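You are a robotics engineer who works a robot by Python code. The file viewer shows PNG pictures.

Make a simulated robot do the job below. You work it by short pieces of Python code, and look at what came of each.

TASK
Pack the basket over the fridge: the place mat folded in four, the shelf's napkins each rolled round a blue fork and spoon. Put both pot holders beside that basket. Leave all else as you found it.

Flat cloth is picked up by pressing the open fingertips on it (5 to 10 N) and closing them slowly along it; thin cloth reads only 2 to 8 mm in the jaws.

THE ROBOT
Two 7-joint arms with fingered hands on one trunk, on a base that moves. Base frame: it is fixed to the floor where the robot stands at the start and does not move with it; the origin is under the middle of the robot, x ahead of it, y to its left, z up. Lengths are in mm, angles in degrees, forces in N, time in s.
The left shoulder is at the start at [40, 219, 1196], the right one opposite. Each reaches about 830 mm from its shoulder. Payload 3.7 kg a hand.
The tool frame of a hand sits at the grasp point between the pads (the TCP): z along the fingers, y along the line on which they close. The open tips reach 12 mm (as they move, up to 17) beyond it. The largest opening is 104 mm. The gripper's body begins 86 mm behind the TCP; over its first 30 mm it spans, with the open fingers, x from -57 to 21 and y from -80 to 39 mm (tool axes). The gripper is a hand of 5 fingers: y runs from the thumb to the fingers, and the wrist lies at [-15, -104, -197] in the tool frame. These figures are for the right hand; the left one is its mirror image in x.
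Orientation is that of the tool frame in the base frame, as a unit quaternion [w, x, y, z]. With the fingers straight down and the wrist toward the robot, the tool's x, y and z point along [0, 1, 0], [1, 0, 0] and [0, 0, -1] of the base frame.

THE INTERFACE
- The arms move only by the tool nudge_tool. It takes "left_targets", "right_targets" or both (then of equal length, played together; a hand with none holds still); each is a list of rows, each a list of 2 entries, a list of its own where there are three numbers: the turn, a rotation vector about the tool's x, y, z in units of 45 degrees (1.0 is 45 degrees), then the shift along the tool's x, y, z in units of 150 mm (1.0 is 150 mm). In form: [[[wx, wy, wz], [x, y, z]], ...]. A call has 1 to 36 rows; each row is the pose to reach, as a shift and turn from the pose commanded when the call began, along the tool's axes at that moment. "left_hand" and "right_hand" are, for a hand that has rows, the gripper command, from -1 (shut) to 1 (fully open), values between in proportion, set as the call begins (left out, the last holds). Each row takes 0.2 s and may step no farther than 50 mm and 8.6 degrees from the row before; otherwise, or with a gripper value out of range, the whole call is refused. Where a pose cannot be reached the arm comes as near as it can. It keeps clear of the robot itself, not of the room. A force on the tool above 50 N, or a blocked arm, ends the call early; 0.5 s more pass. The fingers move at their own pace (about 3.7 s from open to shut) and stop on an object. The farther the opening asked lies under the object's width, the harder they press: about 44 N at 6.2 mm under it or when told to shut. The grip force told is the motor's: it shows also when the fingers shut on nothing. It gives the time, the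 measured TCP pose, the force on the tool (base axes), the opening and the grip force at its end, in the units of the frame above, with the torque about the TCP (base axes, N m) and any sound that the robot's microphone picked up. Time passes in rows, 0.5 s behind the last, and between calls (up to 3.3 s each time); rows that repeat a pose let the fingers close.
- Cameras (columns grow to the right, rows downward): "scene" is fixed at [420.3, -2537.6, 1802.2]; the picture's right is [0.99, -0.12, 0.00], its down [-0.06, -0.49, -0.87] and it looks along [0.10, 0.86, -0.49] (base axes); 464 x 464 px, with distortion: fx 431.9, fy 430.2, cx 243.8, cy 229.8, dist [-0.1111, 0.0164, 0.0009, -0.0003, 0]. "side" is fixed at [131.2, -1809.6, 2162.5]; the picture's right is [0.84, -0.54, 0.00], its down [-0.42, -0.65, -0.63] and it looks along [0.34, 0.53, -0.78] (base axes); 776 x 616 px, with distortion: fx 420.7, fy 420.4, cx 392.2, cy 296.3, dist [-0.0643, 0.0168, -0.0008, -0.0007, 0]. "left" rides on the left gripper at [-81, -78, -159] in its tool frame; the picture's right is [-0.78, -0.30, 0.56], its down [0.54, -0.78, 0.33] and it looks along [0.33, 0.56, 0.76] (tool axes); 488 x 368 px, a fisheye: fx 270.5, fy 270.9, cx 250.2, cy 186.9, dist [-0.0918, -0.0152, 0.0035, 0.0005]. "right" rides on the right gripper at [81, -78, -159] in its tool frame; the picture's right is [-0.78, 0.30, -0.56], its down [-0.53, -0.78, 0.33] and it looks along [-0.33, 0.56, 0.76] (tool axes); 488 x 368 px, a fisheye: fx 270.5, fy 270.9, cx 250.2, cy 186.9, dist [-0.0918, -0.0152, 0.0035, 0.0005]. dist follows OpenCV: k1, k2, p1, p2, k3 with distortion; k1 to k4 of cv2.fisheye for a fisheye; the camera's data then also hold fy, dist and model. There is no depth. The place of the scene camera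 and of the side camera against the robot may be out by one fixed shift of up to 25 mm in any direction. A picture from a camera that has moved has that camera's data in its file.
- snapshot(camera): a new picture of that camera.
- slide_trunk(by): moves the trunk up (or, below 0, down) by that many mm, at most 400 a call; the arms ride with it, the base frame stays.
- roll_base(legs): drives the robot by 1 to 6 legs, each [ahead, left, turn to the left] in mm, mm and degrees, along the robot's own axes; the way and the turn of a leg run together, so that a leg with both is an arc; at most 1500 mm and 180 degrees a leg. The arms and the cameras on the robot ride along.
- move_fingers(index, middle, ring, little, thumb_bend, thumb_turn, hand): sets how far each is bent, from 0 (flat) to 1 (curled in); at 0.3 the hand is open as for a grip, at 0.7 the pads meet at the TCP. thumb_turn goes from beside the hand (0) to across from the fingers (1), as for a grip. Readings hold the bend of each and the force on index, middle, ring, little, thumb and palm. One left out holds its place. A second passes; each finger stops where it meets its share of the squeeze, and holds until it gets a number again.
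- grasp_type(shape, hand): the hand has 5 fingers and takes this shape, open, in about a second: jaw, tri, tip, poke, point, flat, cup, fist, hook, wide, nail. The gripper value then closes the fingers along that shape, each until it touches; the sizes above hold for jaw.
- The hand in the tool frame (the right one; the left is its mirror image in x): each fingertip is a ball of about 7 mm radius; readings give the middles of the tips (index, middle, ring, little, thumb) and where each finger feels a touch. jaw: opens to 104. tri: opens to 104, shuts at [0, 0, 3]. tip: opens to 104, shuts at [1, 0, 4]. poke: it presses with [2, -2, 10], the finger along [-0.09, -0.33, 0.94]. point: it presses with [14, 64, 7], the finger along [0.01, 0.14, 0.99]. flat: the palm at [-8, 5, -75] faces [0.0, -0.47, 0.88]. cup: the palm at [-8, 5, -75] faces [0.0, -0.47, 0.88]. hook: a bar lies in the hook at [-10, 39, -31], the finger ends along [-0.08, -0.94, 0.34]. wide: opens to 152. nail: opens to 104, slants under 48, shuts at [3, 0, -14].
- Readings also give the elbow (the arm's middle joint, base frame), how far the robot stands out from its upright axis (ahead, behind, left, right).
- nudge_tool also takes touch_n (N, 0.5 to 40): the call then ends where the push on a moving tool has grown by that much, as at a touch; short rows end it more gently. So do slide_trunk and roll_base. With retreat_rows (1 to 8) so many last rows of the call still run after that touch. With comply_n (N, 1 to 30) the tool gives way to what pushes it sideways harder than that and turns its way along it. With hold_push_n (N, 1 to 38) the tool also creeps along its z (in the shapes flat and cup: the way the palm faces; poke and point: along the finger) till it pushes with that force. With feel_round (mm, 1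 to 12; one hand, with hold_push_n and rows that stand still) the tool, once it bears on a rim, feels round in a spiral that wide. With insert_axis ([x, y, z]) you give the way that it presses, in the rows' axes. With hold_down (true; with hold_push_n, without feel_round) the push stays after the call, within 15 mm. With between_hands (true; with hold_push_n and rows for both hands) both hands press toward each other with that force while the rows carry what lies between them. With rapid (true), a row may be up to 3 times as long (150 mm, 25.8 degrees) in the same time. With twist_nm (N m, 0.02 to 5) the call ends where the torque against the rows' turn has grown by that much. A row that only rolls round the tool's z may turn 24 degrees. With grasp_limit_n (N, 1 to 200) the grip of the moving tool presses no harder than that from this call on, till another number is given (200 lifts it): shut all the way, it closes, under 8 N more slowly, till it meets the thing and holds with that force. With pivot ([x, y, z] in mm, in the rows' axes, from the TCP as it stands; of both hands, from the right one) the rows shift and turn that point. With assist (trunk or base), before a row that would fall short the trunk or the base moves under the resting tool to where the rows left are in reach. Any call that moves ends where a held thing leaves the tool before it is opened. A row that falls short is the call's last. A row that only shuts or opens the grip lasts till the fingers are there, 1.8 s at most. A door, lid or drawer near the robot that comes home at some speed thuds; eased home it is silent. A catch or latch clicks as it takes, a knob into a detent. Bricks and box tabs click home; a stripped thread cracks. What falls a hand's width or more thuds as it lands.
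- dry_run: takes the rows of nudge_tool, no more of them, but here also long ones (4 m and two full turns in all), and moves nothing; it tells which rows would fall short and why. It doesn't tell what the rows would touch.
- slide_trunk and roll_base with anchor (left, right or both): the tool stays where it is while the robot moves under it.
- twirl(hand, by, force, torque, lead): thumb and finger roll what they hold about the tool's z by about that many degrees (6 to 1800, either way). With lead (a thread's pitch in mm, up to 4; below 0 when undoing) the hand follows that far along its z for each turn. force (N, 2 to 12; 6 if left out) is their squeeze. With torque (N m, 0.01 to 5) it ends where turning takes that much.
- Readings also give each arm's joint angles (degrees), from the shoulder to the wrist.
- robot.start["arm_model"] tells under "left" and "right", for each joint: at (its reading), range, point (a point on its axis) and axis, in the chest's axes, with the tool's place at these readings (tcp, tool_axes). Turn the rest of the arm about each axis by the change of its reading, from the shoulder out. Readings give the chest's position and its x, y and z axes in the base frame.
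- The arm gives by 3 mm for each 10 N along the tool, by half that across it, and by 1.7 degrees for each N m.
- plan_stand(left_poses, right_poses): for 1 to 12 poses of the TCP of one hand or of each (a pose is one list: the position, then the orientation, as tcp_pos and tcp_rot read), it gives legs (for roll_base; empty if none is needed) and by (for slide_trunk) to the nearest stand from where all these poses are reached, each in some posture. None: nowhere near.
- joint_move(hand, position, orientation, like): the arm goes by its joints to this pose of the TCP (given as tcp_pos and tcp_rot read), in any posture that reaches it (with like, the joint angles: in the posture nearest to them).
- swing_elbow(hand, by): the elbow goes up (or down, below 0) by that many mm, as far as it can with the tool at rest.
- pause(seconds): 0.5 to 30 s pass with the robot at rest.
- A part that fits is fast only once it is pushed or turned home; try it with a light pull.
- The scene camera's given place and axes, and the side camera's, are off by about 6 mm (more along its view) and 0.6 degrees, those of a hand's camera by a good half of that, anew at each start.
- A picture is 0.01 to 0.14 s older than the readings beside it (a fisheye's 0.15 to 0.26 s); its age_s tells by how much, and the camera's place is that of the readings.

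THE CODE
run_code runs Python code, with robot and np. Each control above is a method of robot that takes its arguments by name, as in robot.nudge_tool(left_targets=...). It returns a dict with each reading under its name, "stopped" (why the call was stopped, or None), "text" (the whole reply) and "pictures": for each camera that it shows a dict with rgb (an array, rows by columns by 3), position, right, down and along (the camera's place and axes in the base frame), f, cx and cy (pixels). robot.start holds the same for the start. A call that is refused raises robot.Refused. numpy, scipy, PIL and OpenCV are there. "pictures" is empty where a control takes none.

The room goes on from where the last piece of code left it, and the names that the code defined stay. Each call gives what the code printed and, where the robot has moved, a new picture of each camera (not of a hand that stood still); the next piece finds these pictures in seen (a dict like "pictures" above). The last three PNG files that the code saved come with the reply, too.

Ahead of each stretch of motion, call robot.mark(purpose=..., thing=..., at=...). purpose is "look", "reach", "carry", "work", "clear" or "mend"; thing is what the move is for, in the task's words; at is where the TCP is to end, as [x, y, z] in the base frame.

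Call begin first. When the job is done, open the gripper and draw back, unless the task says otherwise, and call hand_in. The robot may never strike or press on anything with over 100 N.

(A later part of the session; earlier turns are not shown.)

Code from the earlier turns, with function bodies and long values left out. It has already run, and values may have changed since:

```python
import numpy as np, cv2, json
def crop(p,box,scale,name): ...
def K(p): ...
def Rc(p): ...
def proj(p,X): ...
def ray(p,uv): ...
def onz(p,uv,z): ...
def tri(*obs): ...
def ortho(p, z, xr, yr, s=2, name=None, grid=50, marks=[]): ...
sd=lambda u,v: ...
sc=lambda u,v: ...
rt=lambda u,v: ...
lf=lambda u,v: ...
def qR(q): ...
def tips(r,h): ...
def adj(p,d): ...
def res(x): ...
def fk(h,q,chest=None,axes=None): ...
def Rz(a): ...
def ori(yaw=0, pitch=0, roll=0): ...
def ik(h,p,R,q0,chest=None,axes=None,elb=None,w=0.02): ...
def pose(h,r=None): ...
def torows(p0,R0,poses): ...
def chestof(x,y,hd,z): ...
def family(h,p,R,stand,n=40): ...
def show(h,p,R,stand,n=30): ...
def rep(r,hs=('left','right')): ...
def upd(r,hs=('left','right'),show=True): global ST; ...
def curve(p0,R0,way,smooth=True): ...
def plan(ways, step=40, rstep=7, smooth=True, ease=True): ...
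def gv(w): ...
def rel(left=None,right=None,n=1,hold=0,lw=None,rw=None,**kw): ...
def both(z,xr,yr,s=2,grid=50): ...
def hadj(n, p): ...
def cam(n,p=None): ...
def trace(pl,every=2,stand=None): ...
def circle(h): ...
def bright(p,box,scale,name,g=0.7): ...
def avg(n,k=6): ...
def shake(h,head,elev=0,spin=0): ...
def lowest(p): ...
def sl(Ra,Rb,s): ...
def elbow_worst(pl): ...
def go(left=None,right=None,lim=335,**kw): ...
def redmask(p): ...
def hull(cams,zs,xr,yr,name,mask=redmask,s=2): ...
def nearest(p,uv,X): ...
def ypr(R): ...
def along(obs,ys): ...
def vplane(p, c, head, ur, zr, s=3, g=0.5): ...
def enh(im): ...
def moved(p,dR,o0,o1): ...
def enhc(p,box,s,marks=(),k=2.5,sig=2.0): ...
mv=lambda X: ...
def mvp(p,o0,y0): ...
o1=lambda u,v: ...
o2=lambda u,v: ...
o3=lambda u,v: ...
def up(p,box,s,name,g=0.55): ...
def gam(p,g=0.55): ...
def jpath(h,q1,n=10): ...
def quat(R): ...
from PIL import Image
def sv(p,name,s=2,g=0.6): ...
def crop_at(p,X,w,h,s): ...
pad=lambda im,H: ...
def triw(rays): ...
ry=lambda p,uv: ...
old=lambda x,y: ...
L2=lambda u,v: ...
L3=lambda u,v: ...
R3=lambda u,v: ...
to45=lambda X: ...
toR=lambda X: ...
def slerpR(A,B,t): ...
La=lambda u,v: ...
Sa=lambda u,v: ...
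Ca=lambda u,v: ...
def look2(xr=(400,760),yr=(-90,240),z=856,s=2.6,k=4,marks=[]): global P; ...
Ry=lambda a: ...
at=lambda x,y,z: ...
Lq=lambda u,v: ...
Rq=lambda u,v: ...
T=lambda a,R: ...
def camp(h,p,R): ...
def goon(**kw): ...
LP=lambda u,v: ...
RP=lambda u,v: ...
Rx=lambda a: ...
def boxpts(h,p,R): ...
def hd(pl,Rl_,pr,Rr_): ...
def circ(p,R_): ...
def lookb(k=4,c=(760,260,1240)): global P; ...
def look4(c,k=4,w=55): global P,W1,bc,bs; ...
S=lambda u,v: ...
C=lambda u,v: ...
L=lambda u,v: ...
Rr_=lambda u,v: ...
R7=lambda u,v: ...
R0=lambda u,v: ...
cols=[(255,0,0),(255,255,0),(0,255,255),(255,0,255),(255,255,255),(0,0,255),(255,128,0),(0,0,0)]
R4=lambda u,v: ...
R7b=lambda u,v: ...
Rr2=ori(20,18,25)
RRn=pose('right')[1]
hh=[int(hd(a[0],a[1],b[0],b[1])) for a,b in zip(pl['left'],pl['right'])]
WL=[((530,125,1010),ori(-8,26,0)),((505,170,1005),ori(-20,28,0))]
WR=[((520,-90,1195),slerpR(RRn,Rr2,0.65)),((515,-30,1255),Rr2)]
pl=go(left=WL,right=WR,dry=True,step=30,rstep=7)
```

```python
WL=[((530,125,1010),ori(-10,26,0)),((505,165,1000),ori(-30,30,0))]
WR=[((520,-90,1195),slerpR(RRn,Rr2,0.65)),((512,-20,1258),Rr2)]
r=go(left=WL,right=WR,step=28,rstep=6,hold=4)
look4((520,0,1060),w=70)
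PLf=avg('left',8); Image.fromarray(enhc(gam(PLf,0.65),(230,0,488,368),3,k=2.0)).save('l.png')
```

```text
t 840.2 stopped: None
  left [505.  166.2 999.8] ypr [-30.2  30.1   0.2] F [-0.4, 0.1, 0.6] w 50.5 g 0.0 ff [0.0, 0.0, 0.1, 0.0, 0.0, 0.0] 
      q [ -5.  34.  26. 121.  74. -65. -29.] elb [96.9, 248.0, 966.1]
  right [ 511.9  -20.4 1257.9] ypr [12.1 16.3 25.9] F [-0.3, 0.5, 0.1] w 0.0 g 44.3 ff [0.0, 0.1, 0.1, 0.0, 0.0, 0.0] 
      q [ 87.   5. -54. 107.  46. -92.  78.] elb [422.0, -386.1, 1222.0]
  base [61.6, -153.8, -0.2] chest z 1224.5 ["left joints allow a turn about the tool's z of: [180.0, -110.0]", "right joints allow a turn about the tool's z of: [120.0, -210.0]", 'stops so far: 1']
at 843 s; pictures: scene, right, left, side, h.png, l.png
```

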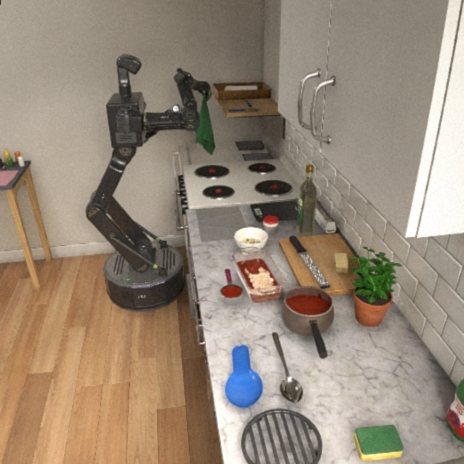

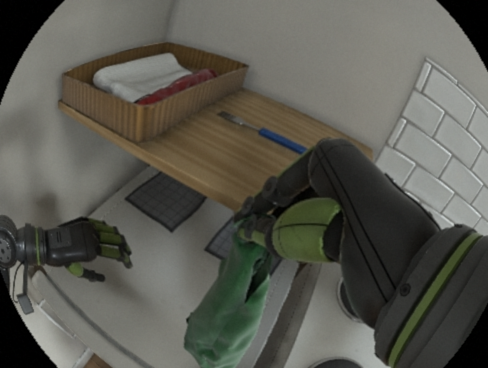

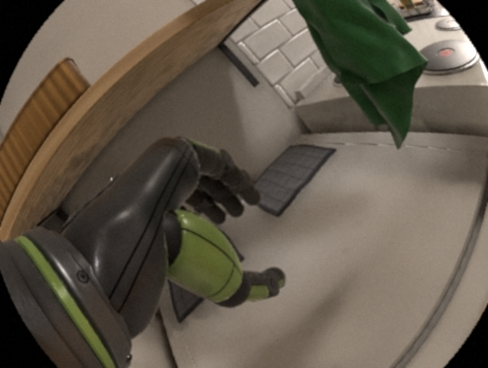

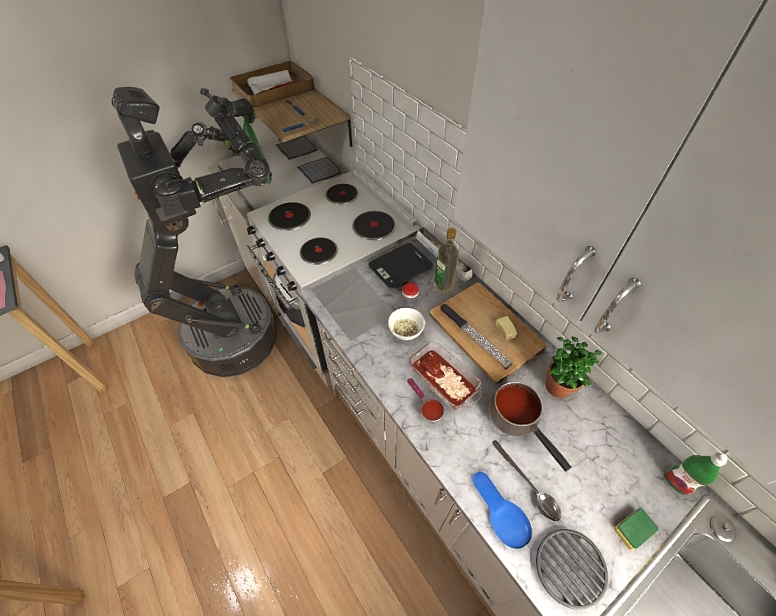

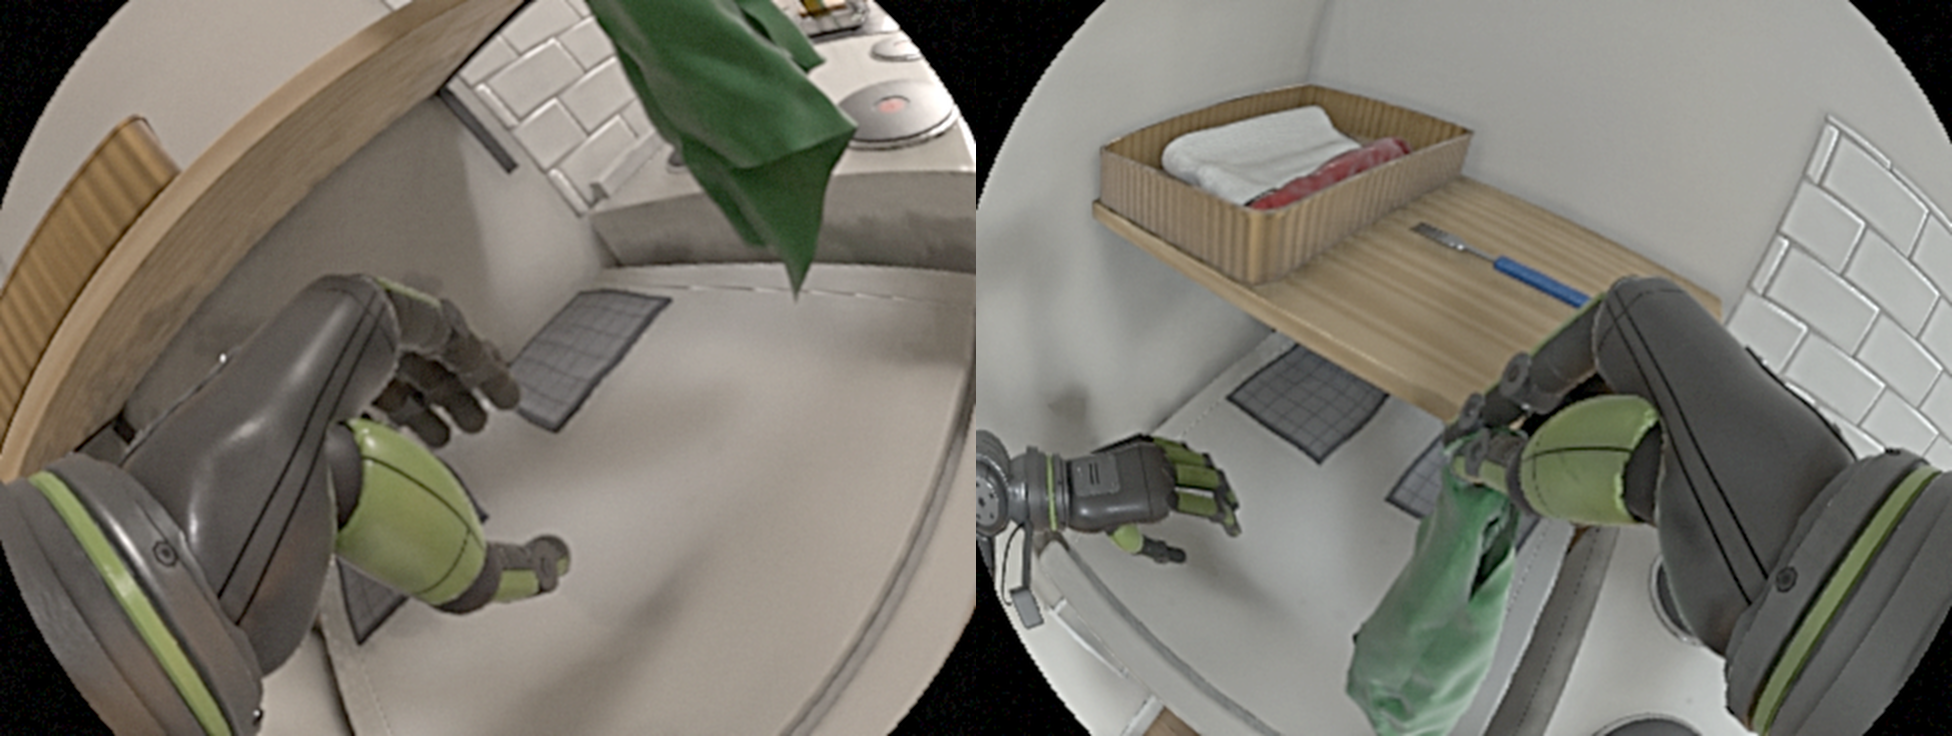

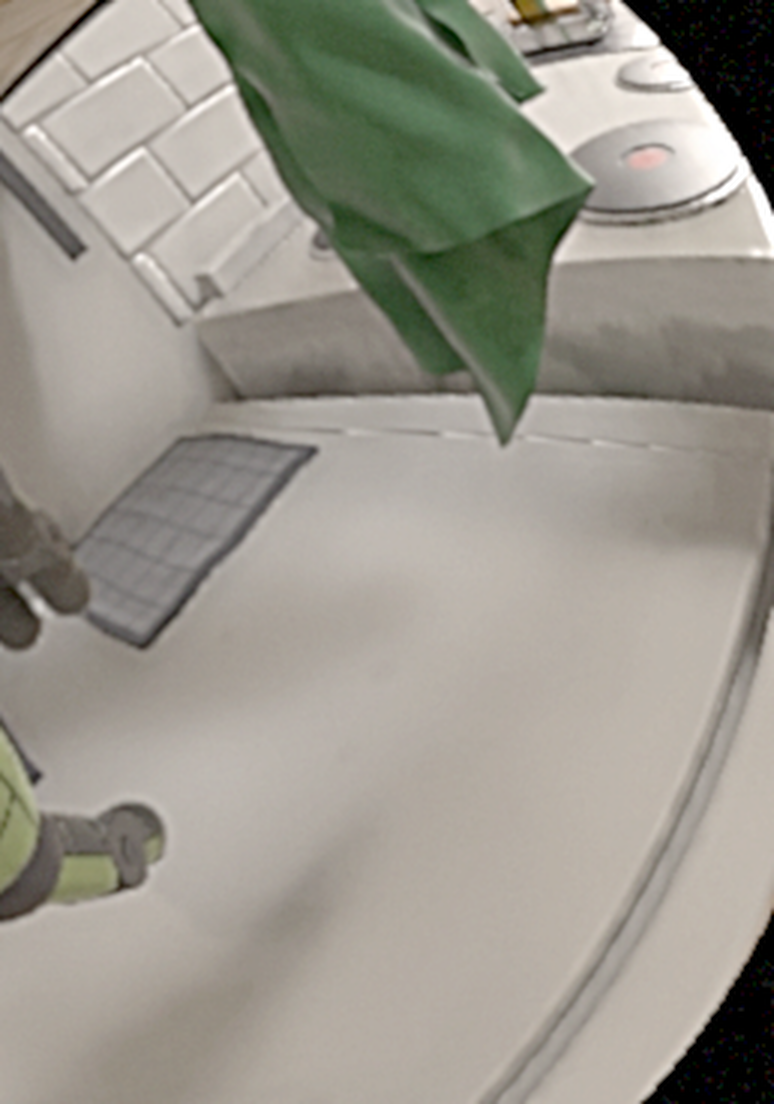

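```python
PLf=avg('left',12); bl=(280,0,440,160); Image.fromarray(enhc(gam(PLf,0.55),bl,7,k=2.3)).save('l.png')
PR=avg('right',12); br=(170,200,300,368); Image.fromarray(enhc(gam(PR,0.6),br,6,k=2.3)).save('r.png')
PS={n:avg(n,12) for n in ('scene',)}; bc2=crop_at(PS['scene'],(520,-20,1075),22,38,8); Image.fromarray(enhc(gam(PS['scene'],0.6),bc2,14,k=2.3)).save('s.png')
print(PLf['position'],PR['position'],bc2)
```

```text
[ 336.6  169.2 1097.3] [ 388.5  -43.  1406.5] (184, 89, 228, 165)
at 844 s; pictures: l.png, r.png, s.png
```

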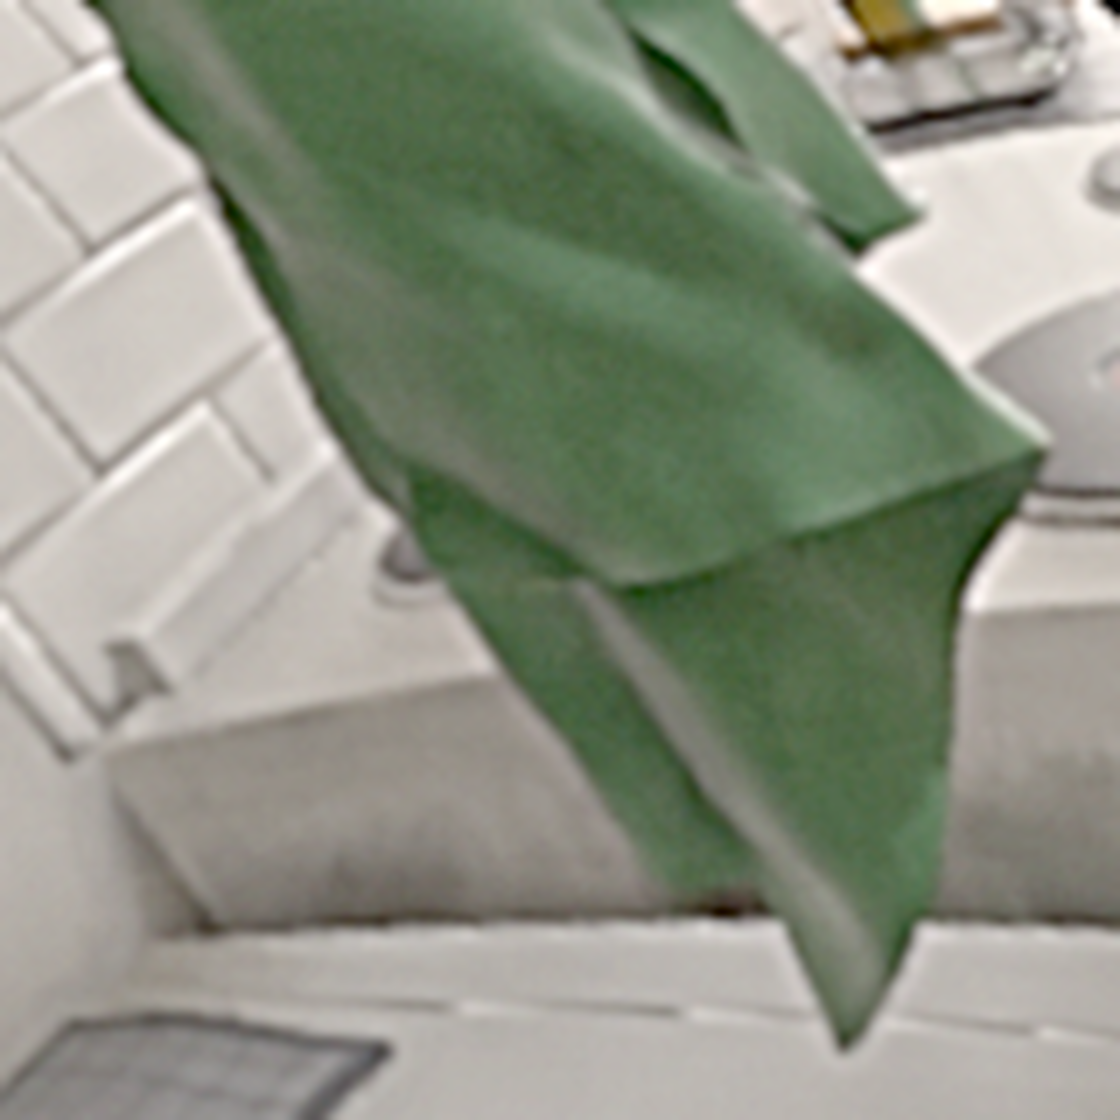

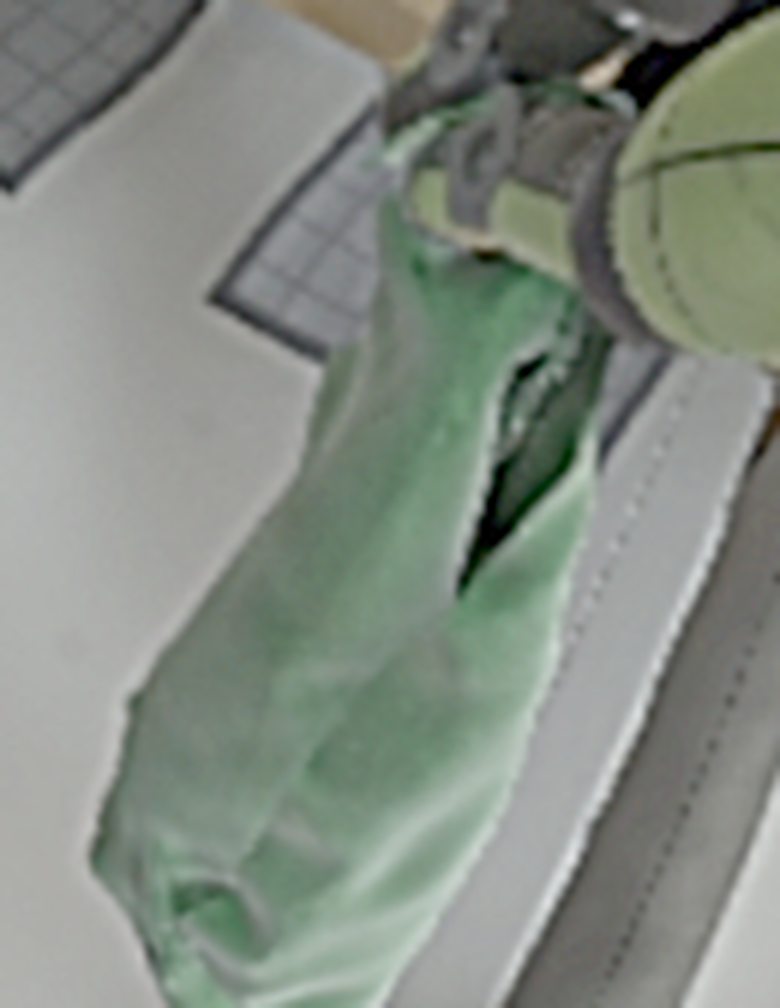

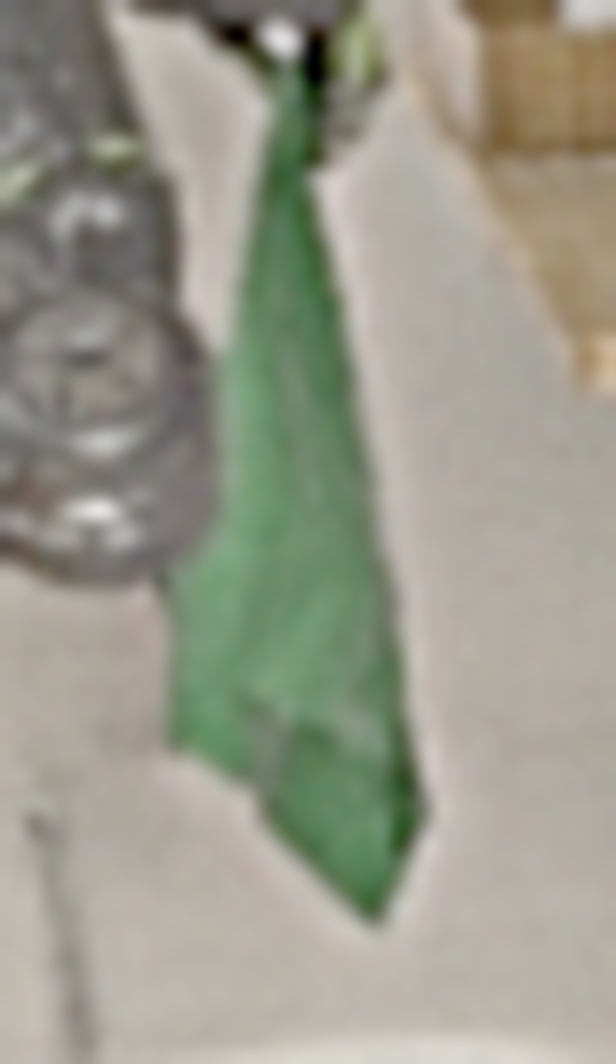

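```python
L7=lambda u,v:(PLf,(bl[0]+u/7-.5,bl[1]+v/7-.5)); R6=lambda u,v:(PR,(br[0]+u/6-.5,br[1]+v/6-.5)); C14=lambda u,v:(PS['scene'],(bc2[0]+u/14-.5,bc2[1]+v/14-.5))
B=pose('right')[0]
for n,obs in dict(E=(L7(845,1050),C14(378,928)),fold=(L7(1045,452),C14(175,742)),tip=(L7(922,215),C14(160,575)),far=(L7(675,890),C14(432,815))).items():
    X,e=tri(*obs); print(n,X,e,np.linalg.norm(X-B).round(), (proj(PR,X)[0]-br[:2]+.5)*6)
im=enhc(gam(PR,0.6),br,6,k=2.3)
for k_,(u,v) in enumerate([(1045,452),(620,588),(410,470),(215,175),(922,215),(845,1050)]):
    o,d=ry(*L7(u,v)); X=o+np.arange(200,340,10)[:,None]*d; uv=(proj(PR,X)-br[:2]+.5)*6
    for i,w in enumerate(uv): cv2.circle(im,(int(w[0]),int(w[1])),2 if i%5 else 4,cols[k_],-1)
    print(k_,X[0].round(),X[5].round(),X[10].round())
Image.fromarray(im).save('r.png')
```

```text
E [536.7 -31.1 903.8] [0.0, 0.0] 355.0 [279.1 822.8]
fold [ 453.8  -57.3 1001.2] [1.6, 1.6] 266.0 [ 257.8 1018.8]
tip [ 443.5  -21.4 1055.4] [9.7, 9.7] 214.0 [116.3 945.9]
far [558.2 -24.5 947.4] [5.9, 5.9] 314.0 [313.4 726.6]
0 [ 423.    3. 1027.] [ 445.  -38. 1010.] [467. -80. 993.]
1 [ 469.   34. 1032.] [ 502.    1. 1015.] [535. -33. 999.]
2 [ 482.   40. 1052.] [ 519.    7. 1041.] [ 555.  -25. 1030.]
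3 [ 484.   34. 1089.] [ 521.    1. 1088.] [ 558.  -33. 1086.]
4 [ 427.   -4. 1054.] [ 449.  -47. 1043.] [ 472.  -91. 1032.]
5 [453.  52. 984.] [482.  23. 956.] [512.  -6. 928.]
at 844 s; pictures: r.png
```

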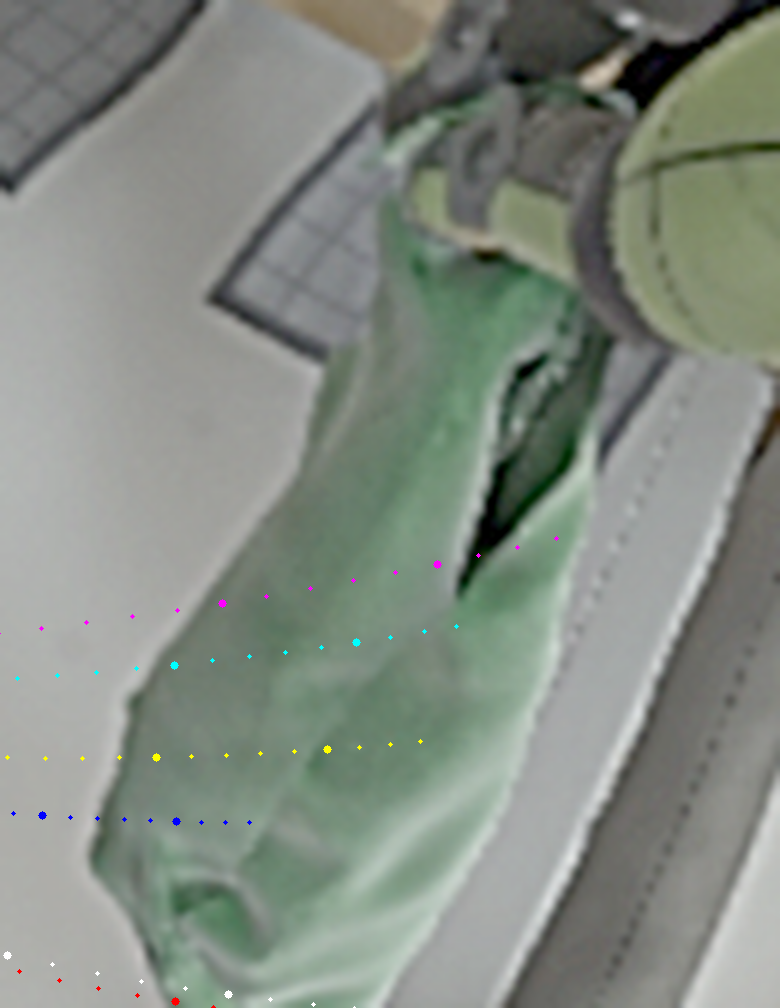

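```python
pR,RR=pose('right')
WR=[(np.array([505,-15,1262.]),Rz(75)@Rx(-12)@RR)]
pl=go(right=WR,dry=True,step=20,rstep=6); trace(pl,4)
WL=[((480,150,1020),ori(-32,40,0))]
r=go(left=WL,right=WR,step=20,rstep=6,hold=6)
PLf=avg('left',12); bl=(230,0,440,210); Image.fromarray(enhc(gam(PLf,0.55),bl,5,k=2.3)).save('l.png')
PR=avg('right',12); Image.fromarray(enhc(gam(PR,0.6),(0,0,488,368),2,k=2.0)).save('r.png')
PS={n:avg(n,12) for n in ('scene',)}; bc2=crop_at(PS['scene'],(520,-20,1075),22,38,8); Image.fromarray(enhc(gam(PS['scene'],0.6),bc2,14,k=2.3)).save('s.png')
```

```text
14 rows: every row is in reach
r [ 512.  -20. 1258.] [ 87.   6. -53. 106.  48. -90.  75.] 0.0 E [ 421. -388. 1219.] W [ 393. -154. 1393.]
r [ 510.  -19. 1259.] [ 84.   8. -48.  99.  65. -78.  46.] 0.0 E [ 420. -401. 1205.] W [ 445. -181. 1399.]
r [ 507.  -17. 1261.] [ 84.   4. -44.  85.  83. -79.  14.] 0.0 E [ 421. -382. 1206.] W [ 505. -185. 1408.]
r [ 505.  -15. 1262.] [ 88.  -3. -41.  64.  96. -90. -15.] 0.0 E [ 420. -340. 1230.] W [ 561. -165. 1419.]
r [ 505.  -15. 1262.] [ 89.  -4. -40.  61.  97. -91. -18.] 0.0 E [ 419. -333. 1235.] W [ 567. -160. 1420.]
t 847.7 stopped: None
  left [ 480.4  149.7 1020.3] ypr [-31.9  39.9   0.3] F [-0.3, 0.3, 0.7] w 50.5 g 0.0 ff [0.0, 0.0, 0.0, 0.0, 0.1, 0.0] 
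      q [-11.  27.  33. 126.  82. -62. -37.] elb [66.0, 220.0, 951.2]
  right [ 504.8  -14.7 1262.4] ypr [90.  13.9 14. ] F [-0.2, -0.4, -0.3] w 0.0 g 44.3 ff [0.0, 0.1, 0.0, 0.1, 0.0, 0.1] 
      q [ 91.  -2. -45.  62. 102. -88. -18.] elb [419.9, -348.0, 1243.8]
  base [61.6, -153.8, -0.2] chest z 1225.5 ["left joints allow a turn about the tool's z of: [190.0, -60.0]", "right joints allow a turn about the tool's z of: [130.0, -40.0]", 'stops so far: 1']
at 848 s; pictures: scene, right, left, side, l.png, r.png, s.png
```

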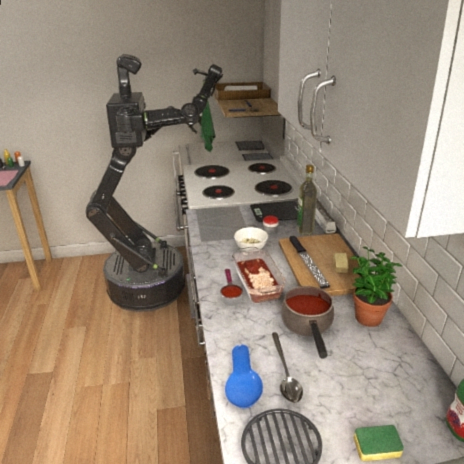

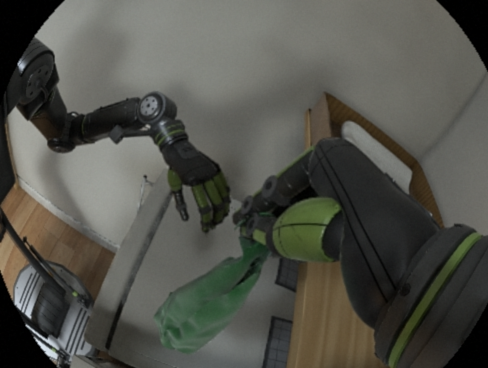

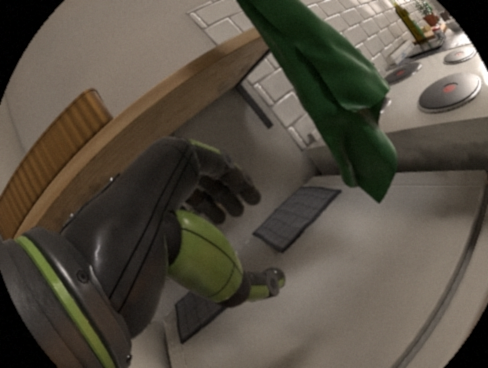

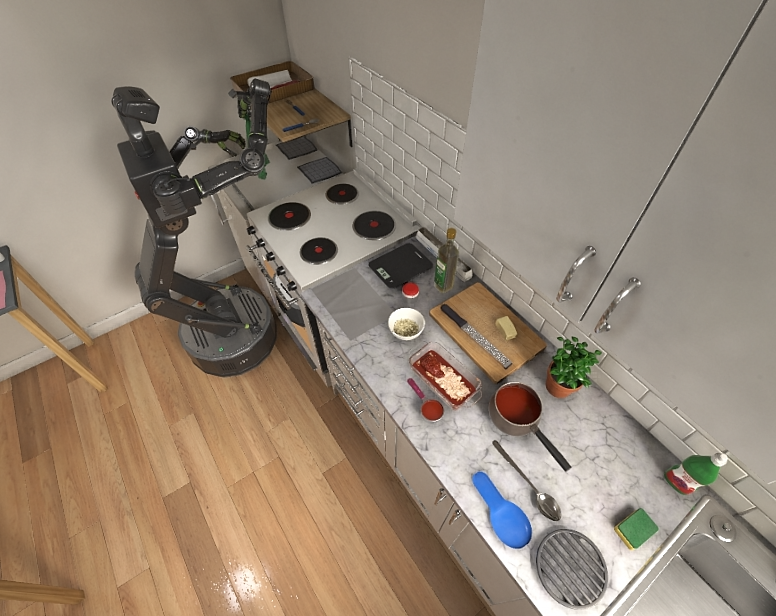

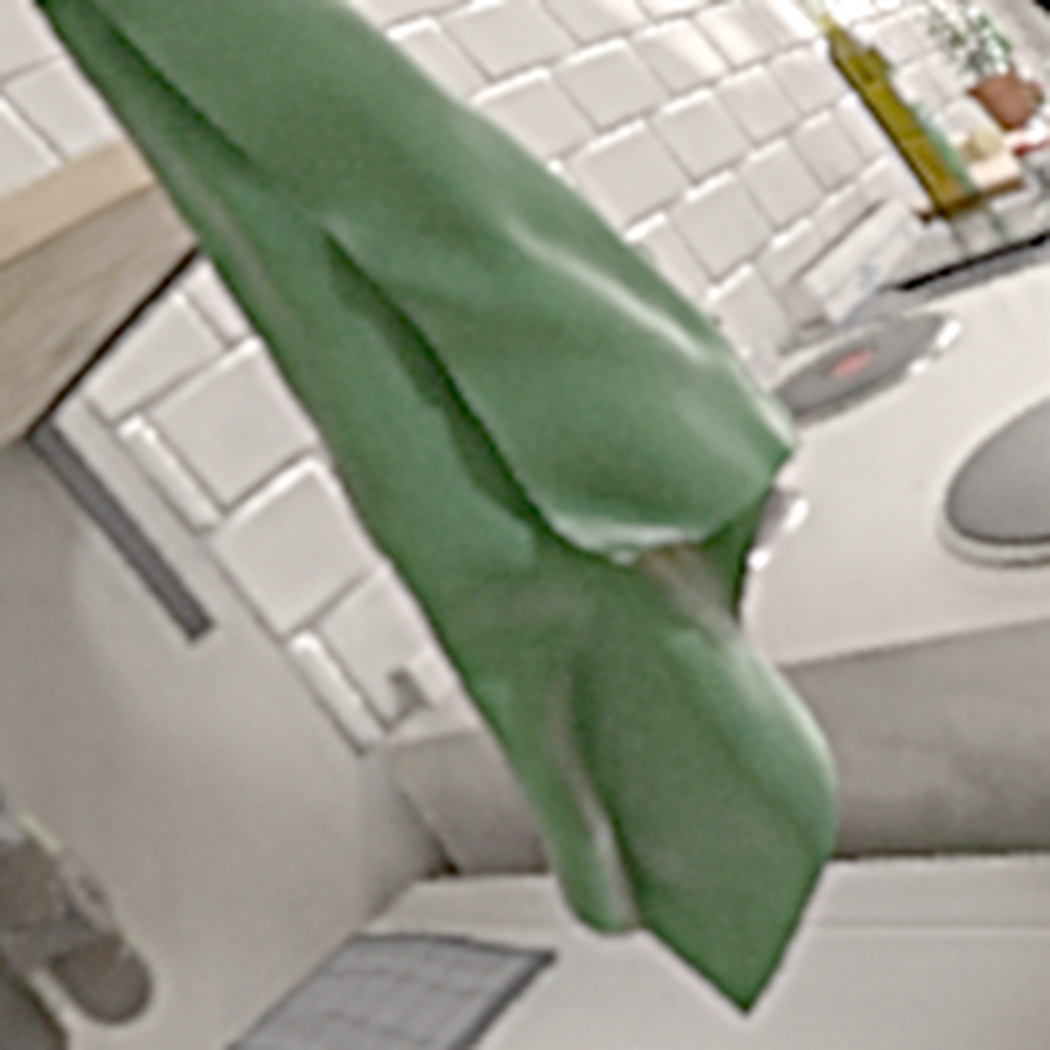

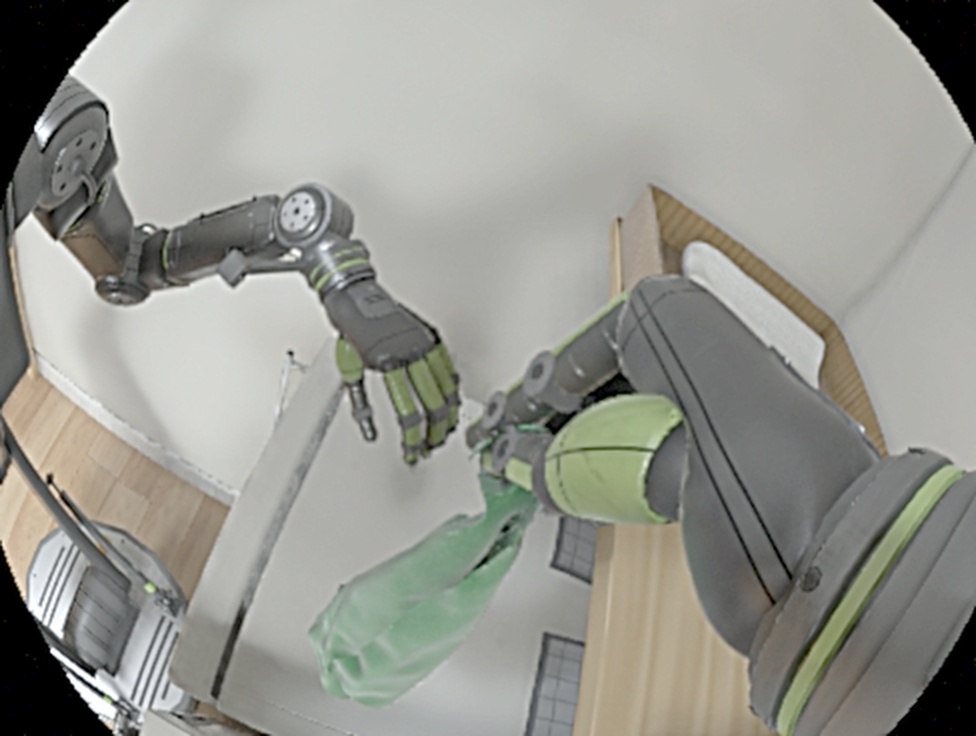

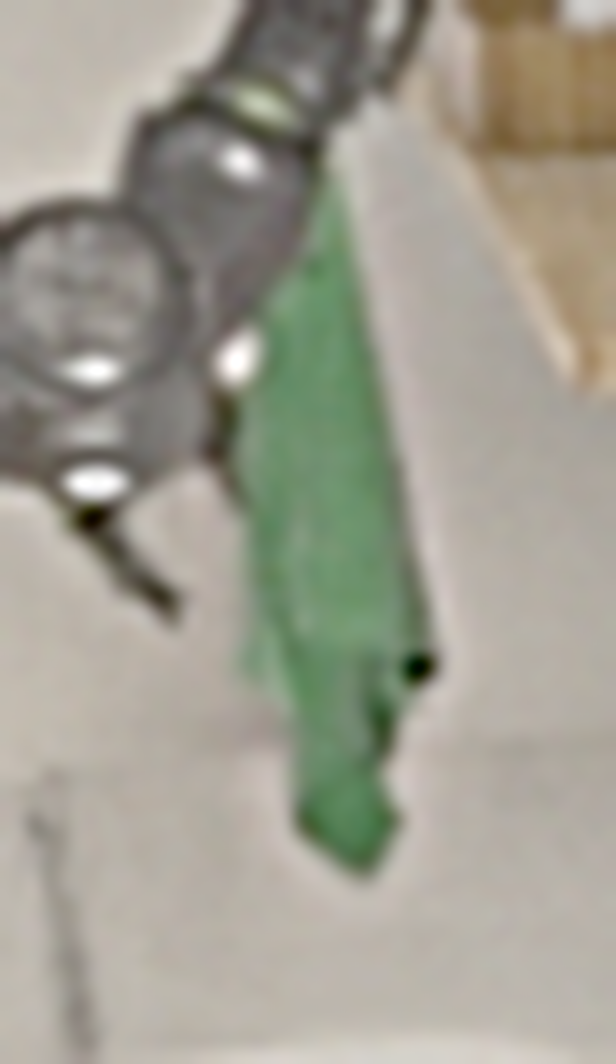

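```python
L5=lambda u,v:(PLf,(bl[0]+u/5-.5,bl[1]+v/5-.5)); C14=lambda u,v:(PS['scene'],(bc2[0]+u/14-.5,bc2[1]+v/14-.5)); R2=lambda u,v:(PR,(u/2-.25,v/2-.25))
print('corner',tri(L5(618,558),C14(250,680)), tri(L5(618,558),R2(310,633)))
print('E',tri(L5(748,1010),C14(365,880)),'E side',tri(L5(833,830),C14(297,820)),'far',tri(L5(610,930),C14(400,820)))
for n,uv in dict(c=(618,558),e1=(545,520),e2=(450,380),e3=(330,225),b1=(700,535),b2=(795,445),body=(640,570),body2=(740,620)).items():
    o,d=ry(*L5(*uv)); print(n,[(o+d*t).round() for t in (210,230,250,270)])
for uv in [(250,680),(245,500),(295,700),(297,820)]:
    o,d=ry(*C14(*uv)); print(uv,[(o+d*(y-o[1])/d[1]).round() for y in (-60,-20,10)])
br=(140,230,280,368); im=enhc(gam(PR,0.6),br,7,k=2.3)
for k_,(u,v) in enumerate([(618,558),(545,520),(450,380),(330,225),(700,535),(795,445)]):
    o,d=ry(*L5(u,v)); X=o+np.arange(200,340,10)[:,None]*d; uv=(proj(PR,X)-br[:2]+.5)*7
    for i,w in enumerate(uv): cv2.circle(im,(int(w[0]),int(w[1])),2 if i%5 else 4,cols[k_],-1)
Image.fromarray(im).save('r.png'); print(PLf['position'])
```

```text
corner (array([ 492.5,   -4.8, 1021.3]), [12.4, 12.4]) (array([ 486.7,  -24.9, 1025.7]), [25.6, 25.6])
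E (array([533.8,   4.5, 914.1]), [0.5, 0.5]) E side (array([503.1, -20.7, 950.1]), [1.2, 1.2]) far (array([553.5,  12.9, 942.8]), [5.8, 5.8])
c [array([ 456.,   34., 1044.]), array([ 471.,   21., 1040.]), array([ 486.,    9., 1035.]), array([ 501.,   -4., 1031.])]
e1 [array([ 462.,   37., 1055.]), array([ 478.,   25., 1052.]), array([ 493.,   13., 1048.]), array([ 508.,    1., 1045.])]
e2 [array([ 464.,   35., 1081.]), array([ 479.,   22., 1080.]), array([ 495.,   10., 1079.]), array([ 511.,   -2., 1078.])]
e3 [array([ 463.,   35., 1112.]), array([ 478.,   22., 1113.]), array([ 494.,   10., 1115.]), array([ 509.,   -3., 1117.])]
b1 [array([ 446.,   24., 1041.]), array([ 460.,   11., 1036.]), array([ 474.,   -3., 1031.]), array([ 488.,  -16., 1026.])]
b2 [array([ 431.,    8., 1045.]), array([ 443.,   -7., 1041.]), array([ 456.,  -22., 1036.]), array([ 468.,  -37., 1032.])]
body [array([ 454.,   33., 1041.]), array([ 469.,   20., 1036.]), array([ 484.,    7., 1032.]), array([ 499.,   -5., 1027.])]
body2 [array([ 445.,   28., 1027.]), array([ 459.,   15., 1021.]), array([ 472.,    2., 1015.]), array([ 486.,  -11., 1009.])]
(250, 680) [array([ 485.,  -60., 1027.]), array([ 486.,  -20., 1014.]), array([ 487.,   10., 1005.])]
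(245, 500) [array([ 486.,  -60., 1104.]), array([ 488.,  -20., 1093.]), array([ 488.,   10., 1085.])]
(295, 700) [array([ 504.,  -60., 1017.]), array([ 505.,  -20., 1005.]), array([506.,  10., 995.])]
(297, 820) [array([503., -60., 964.]), array([504., -20., 951.]), array([505.,  10., 941.])]
[ 299.7  165.4 1091.5]
at 848 s; pictures: r.png
```

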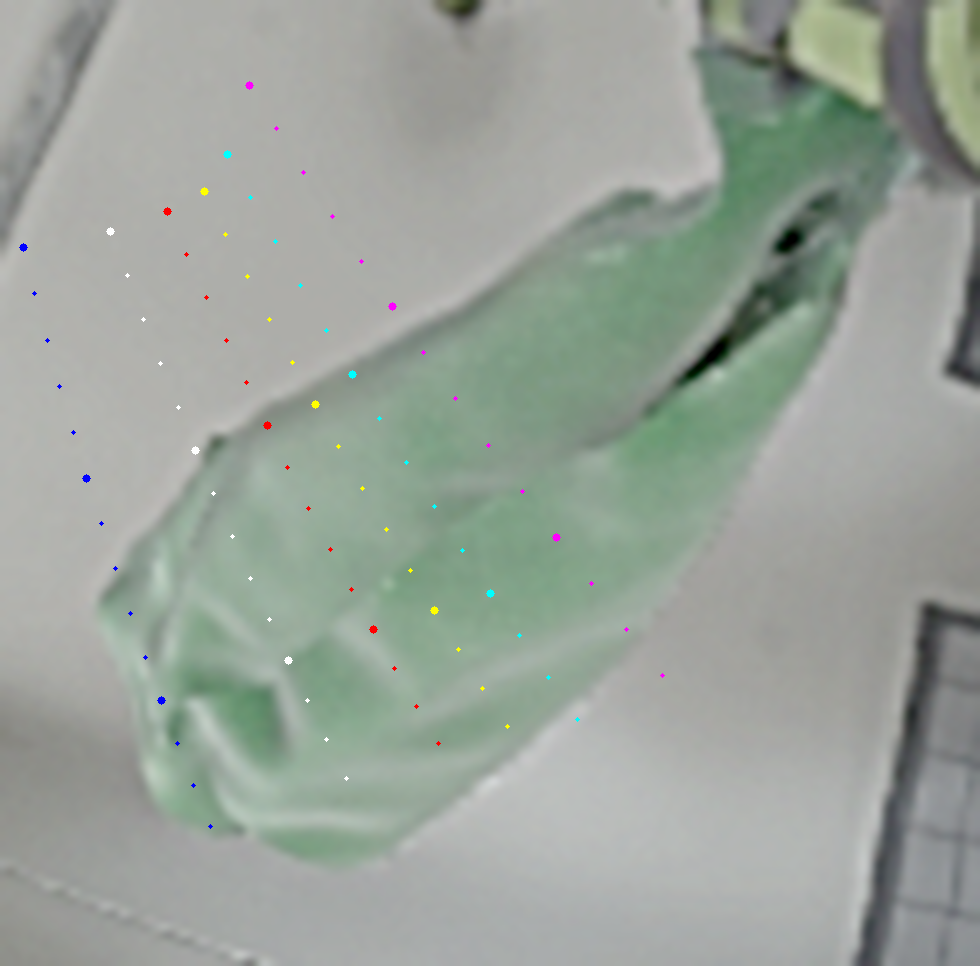

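```python
robot.mark(purpose='work',thing='green napkin',at=[440,-10,1112])
Rr3=ori(95,14,4)
WR=[((535,-10,1212),Rr3),((500,-10,1165),Rr3),((440,-10,1118),Rr3)]
WL=[((470,150,990),ori(-25,32,-8)),((460,140,960),ori(-15,22,-18)),((445,125,935),ori(-5,12,-35))]
pl=go(left=WL,right=WR,dry=True,step=20,rstep=6); print([int(hd(a[0],a[1],b[0],b[1])) for a,b in zip(pl['left'],pl['right'])]); trace(pl,4)
```

```text
11 rows: every row is in reach
[223, 219, 214, 207, 198, 190, 186, 182, 163, 148, 140]
l [ 479.  150. 1016.] [-11.  27.  32. 126.  81. -61. -36.] 0.0 E [ 66. 221. 951.] W [ 311.  269. 1104.]
l [465. 146. 974.] [-13.  26.  30. 128.  67. -66. -15.] 0.0 E [ 57. 214. 948.] W [ 308.  251. 1095.]
l [451. 131. 943.] [-13.  23.  28. 126.  64. -72.   1.] 0.0 E [ 56. 198. 941.] W [ 312.  245. 1076.]
l [445. 125. 935.] [-13.  22.  28. 125.  65. -73.   6.] 0.0 E [ 54. 193. 938.] W [ 312.  248. 1067.]
r [ 512.  -14. 1256.] [ 90.  -2. -46.  61. 102. -88. -21.] 0.0 E [ 421. -344. 1242.] W [ 572. -160. 1414.]
r [ 523.  -10. 1188.] [ 82.   1. -50.  70.  95. -81. -27.] 0.0 E [ 421. -360. 1196.] W [ 562. -156. 1353.]
r [ 465.  -10. 1134.] [ 73.   6. -53.  90.  90. -76. -17.] 0.0 E [ 411. -388. 1145.] W [ 504. -156. 1299.]
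r [ 440.  -10. 1118.] [ 70.   7. -55.  97.  88. -74. -13.] 0.0 E [ 406. -396. 1130.] W [ 479. -156. 1283.]
at 848 s; pictures: scene, side
```

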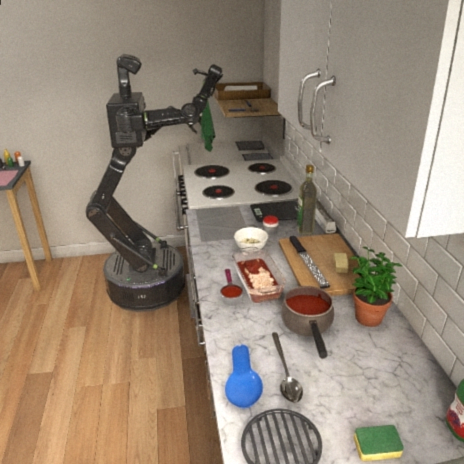

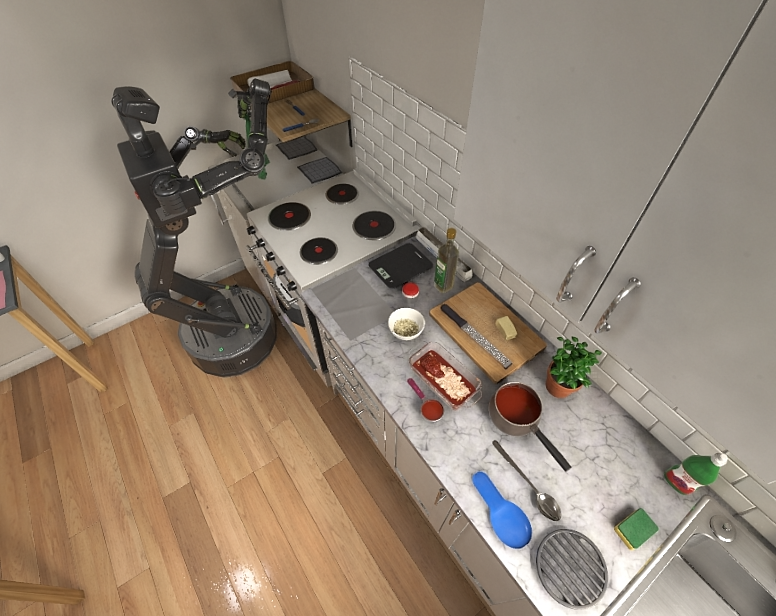

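```python
r=go(left=WL,right=WR,step=18,rstep=6,hold=4,lw=36)
look4((480,0,980),w=70)
PLf=avg('left',10); bl=(200,0,488,260); Image.fromarray(enhc(gam(PLf,0.55),bl,4,k=2.2)).save('l.png')
```

```text
t 851.0 stopped: None
  left [444.7 124.3 935.2] ypr [  1.9  10.  -35.9] F [-0.1, 0.2, 0.4] w 35.3 g 0.0 ff [0.0, 0.1, 0.0, 0.0, 0.1, 0.1] 
      q [-14.  23.  28. 125.  66. -72.   6.] elb [50.0, 195.1, 940.9]
  right [ 440.1  -11.  1118. ] ypr [94.3 13.7  3.8] F [-0.1, 0.0, -0.1] w 0.0 g 44.0 ff [0.1, 0.0, 0.1, 0.0, 0.0, 0.0] 
      q [ 73.   9. -58.  97.  90. -71. -13.] elb [410.1, -407.0, 1144.0]
  base [61.6, -153.8, -0.2] chest z 1225.3 ["left joints allow a turn about the tool's z of: [190.0, -140.0]", "right joints allow a turn about the tool's z of: [190.0, -120.0]", 'stops so far: 1']
at 853 s; pictures: scene, right, left, side, h.png, l.png
```

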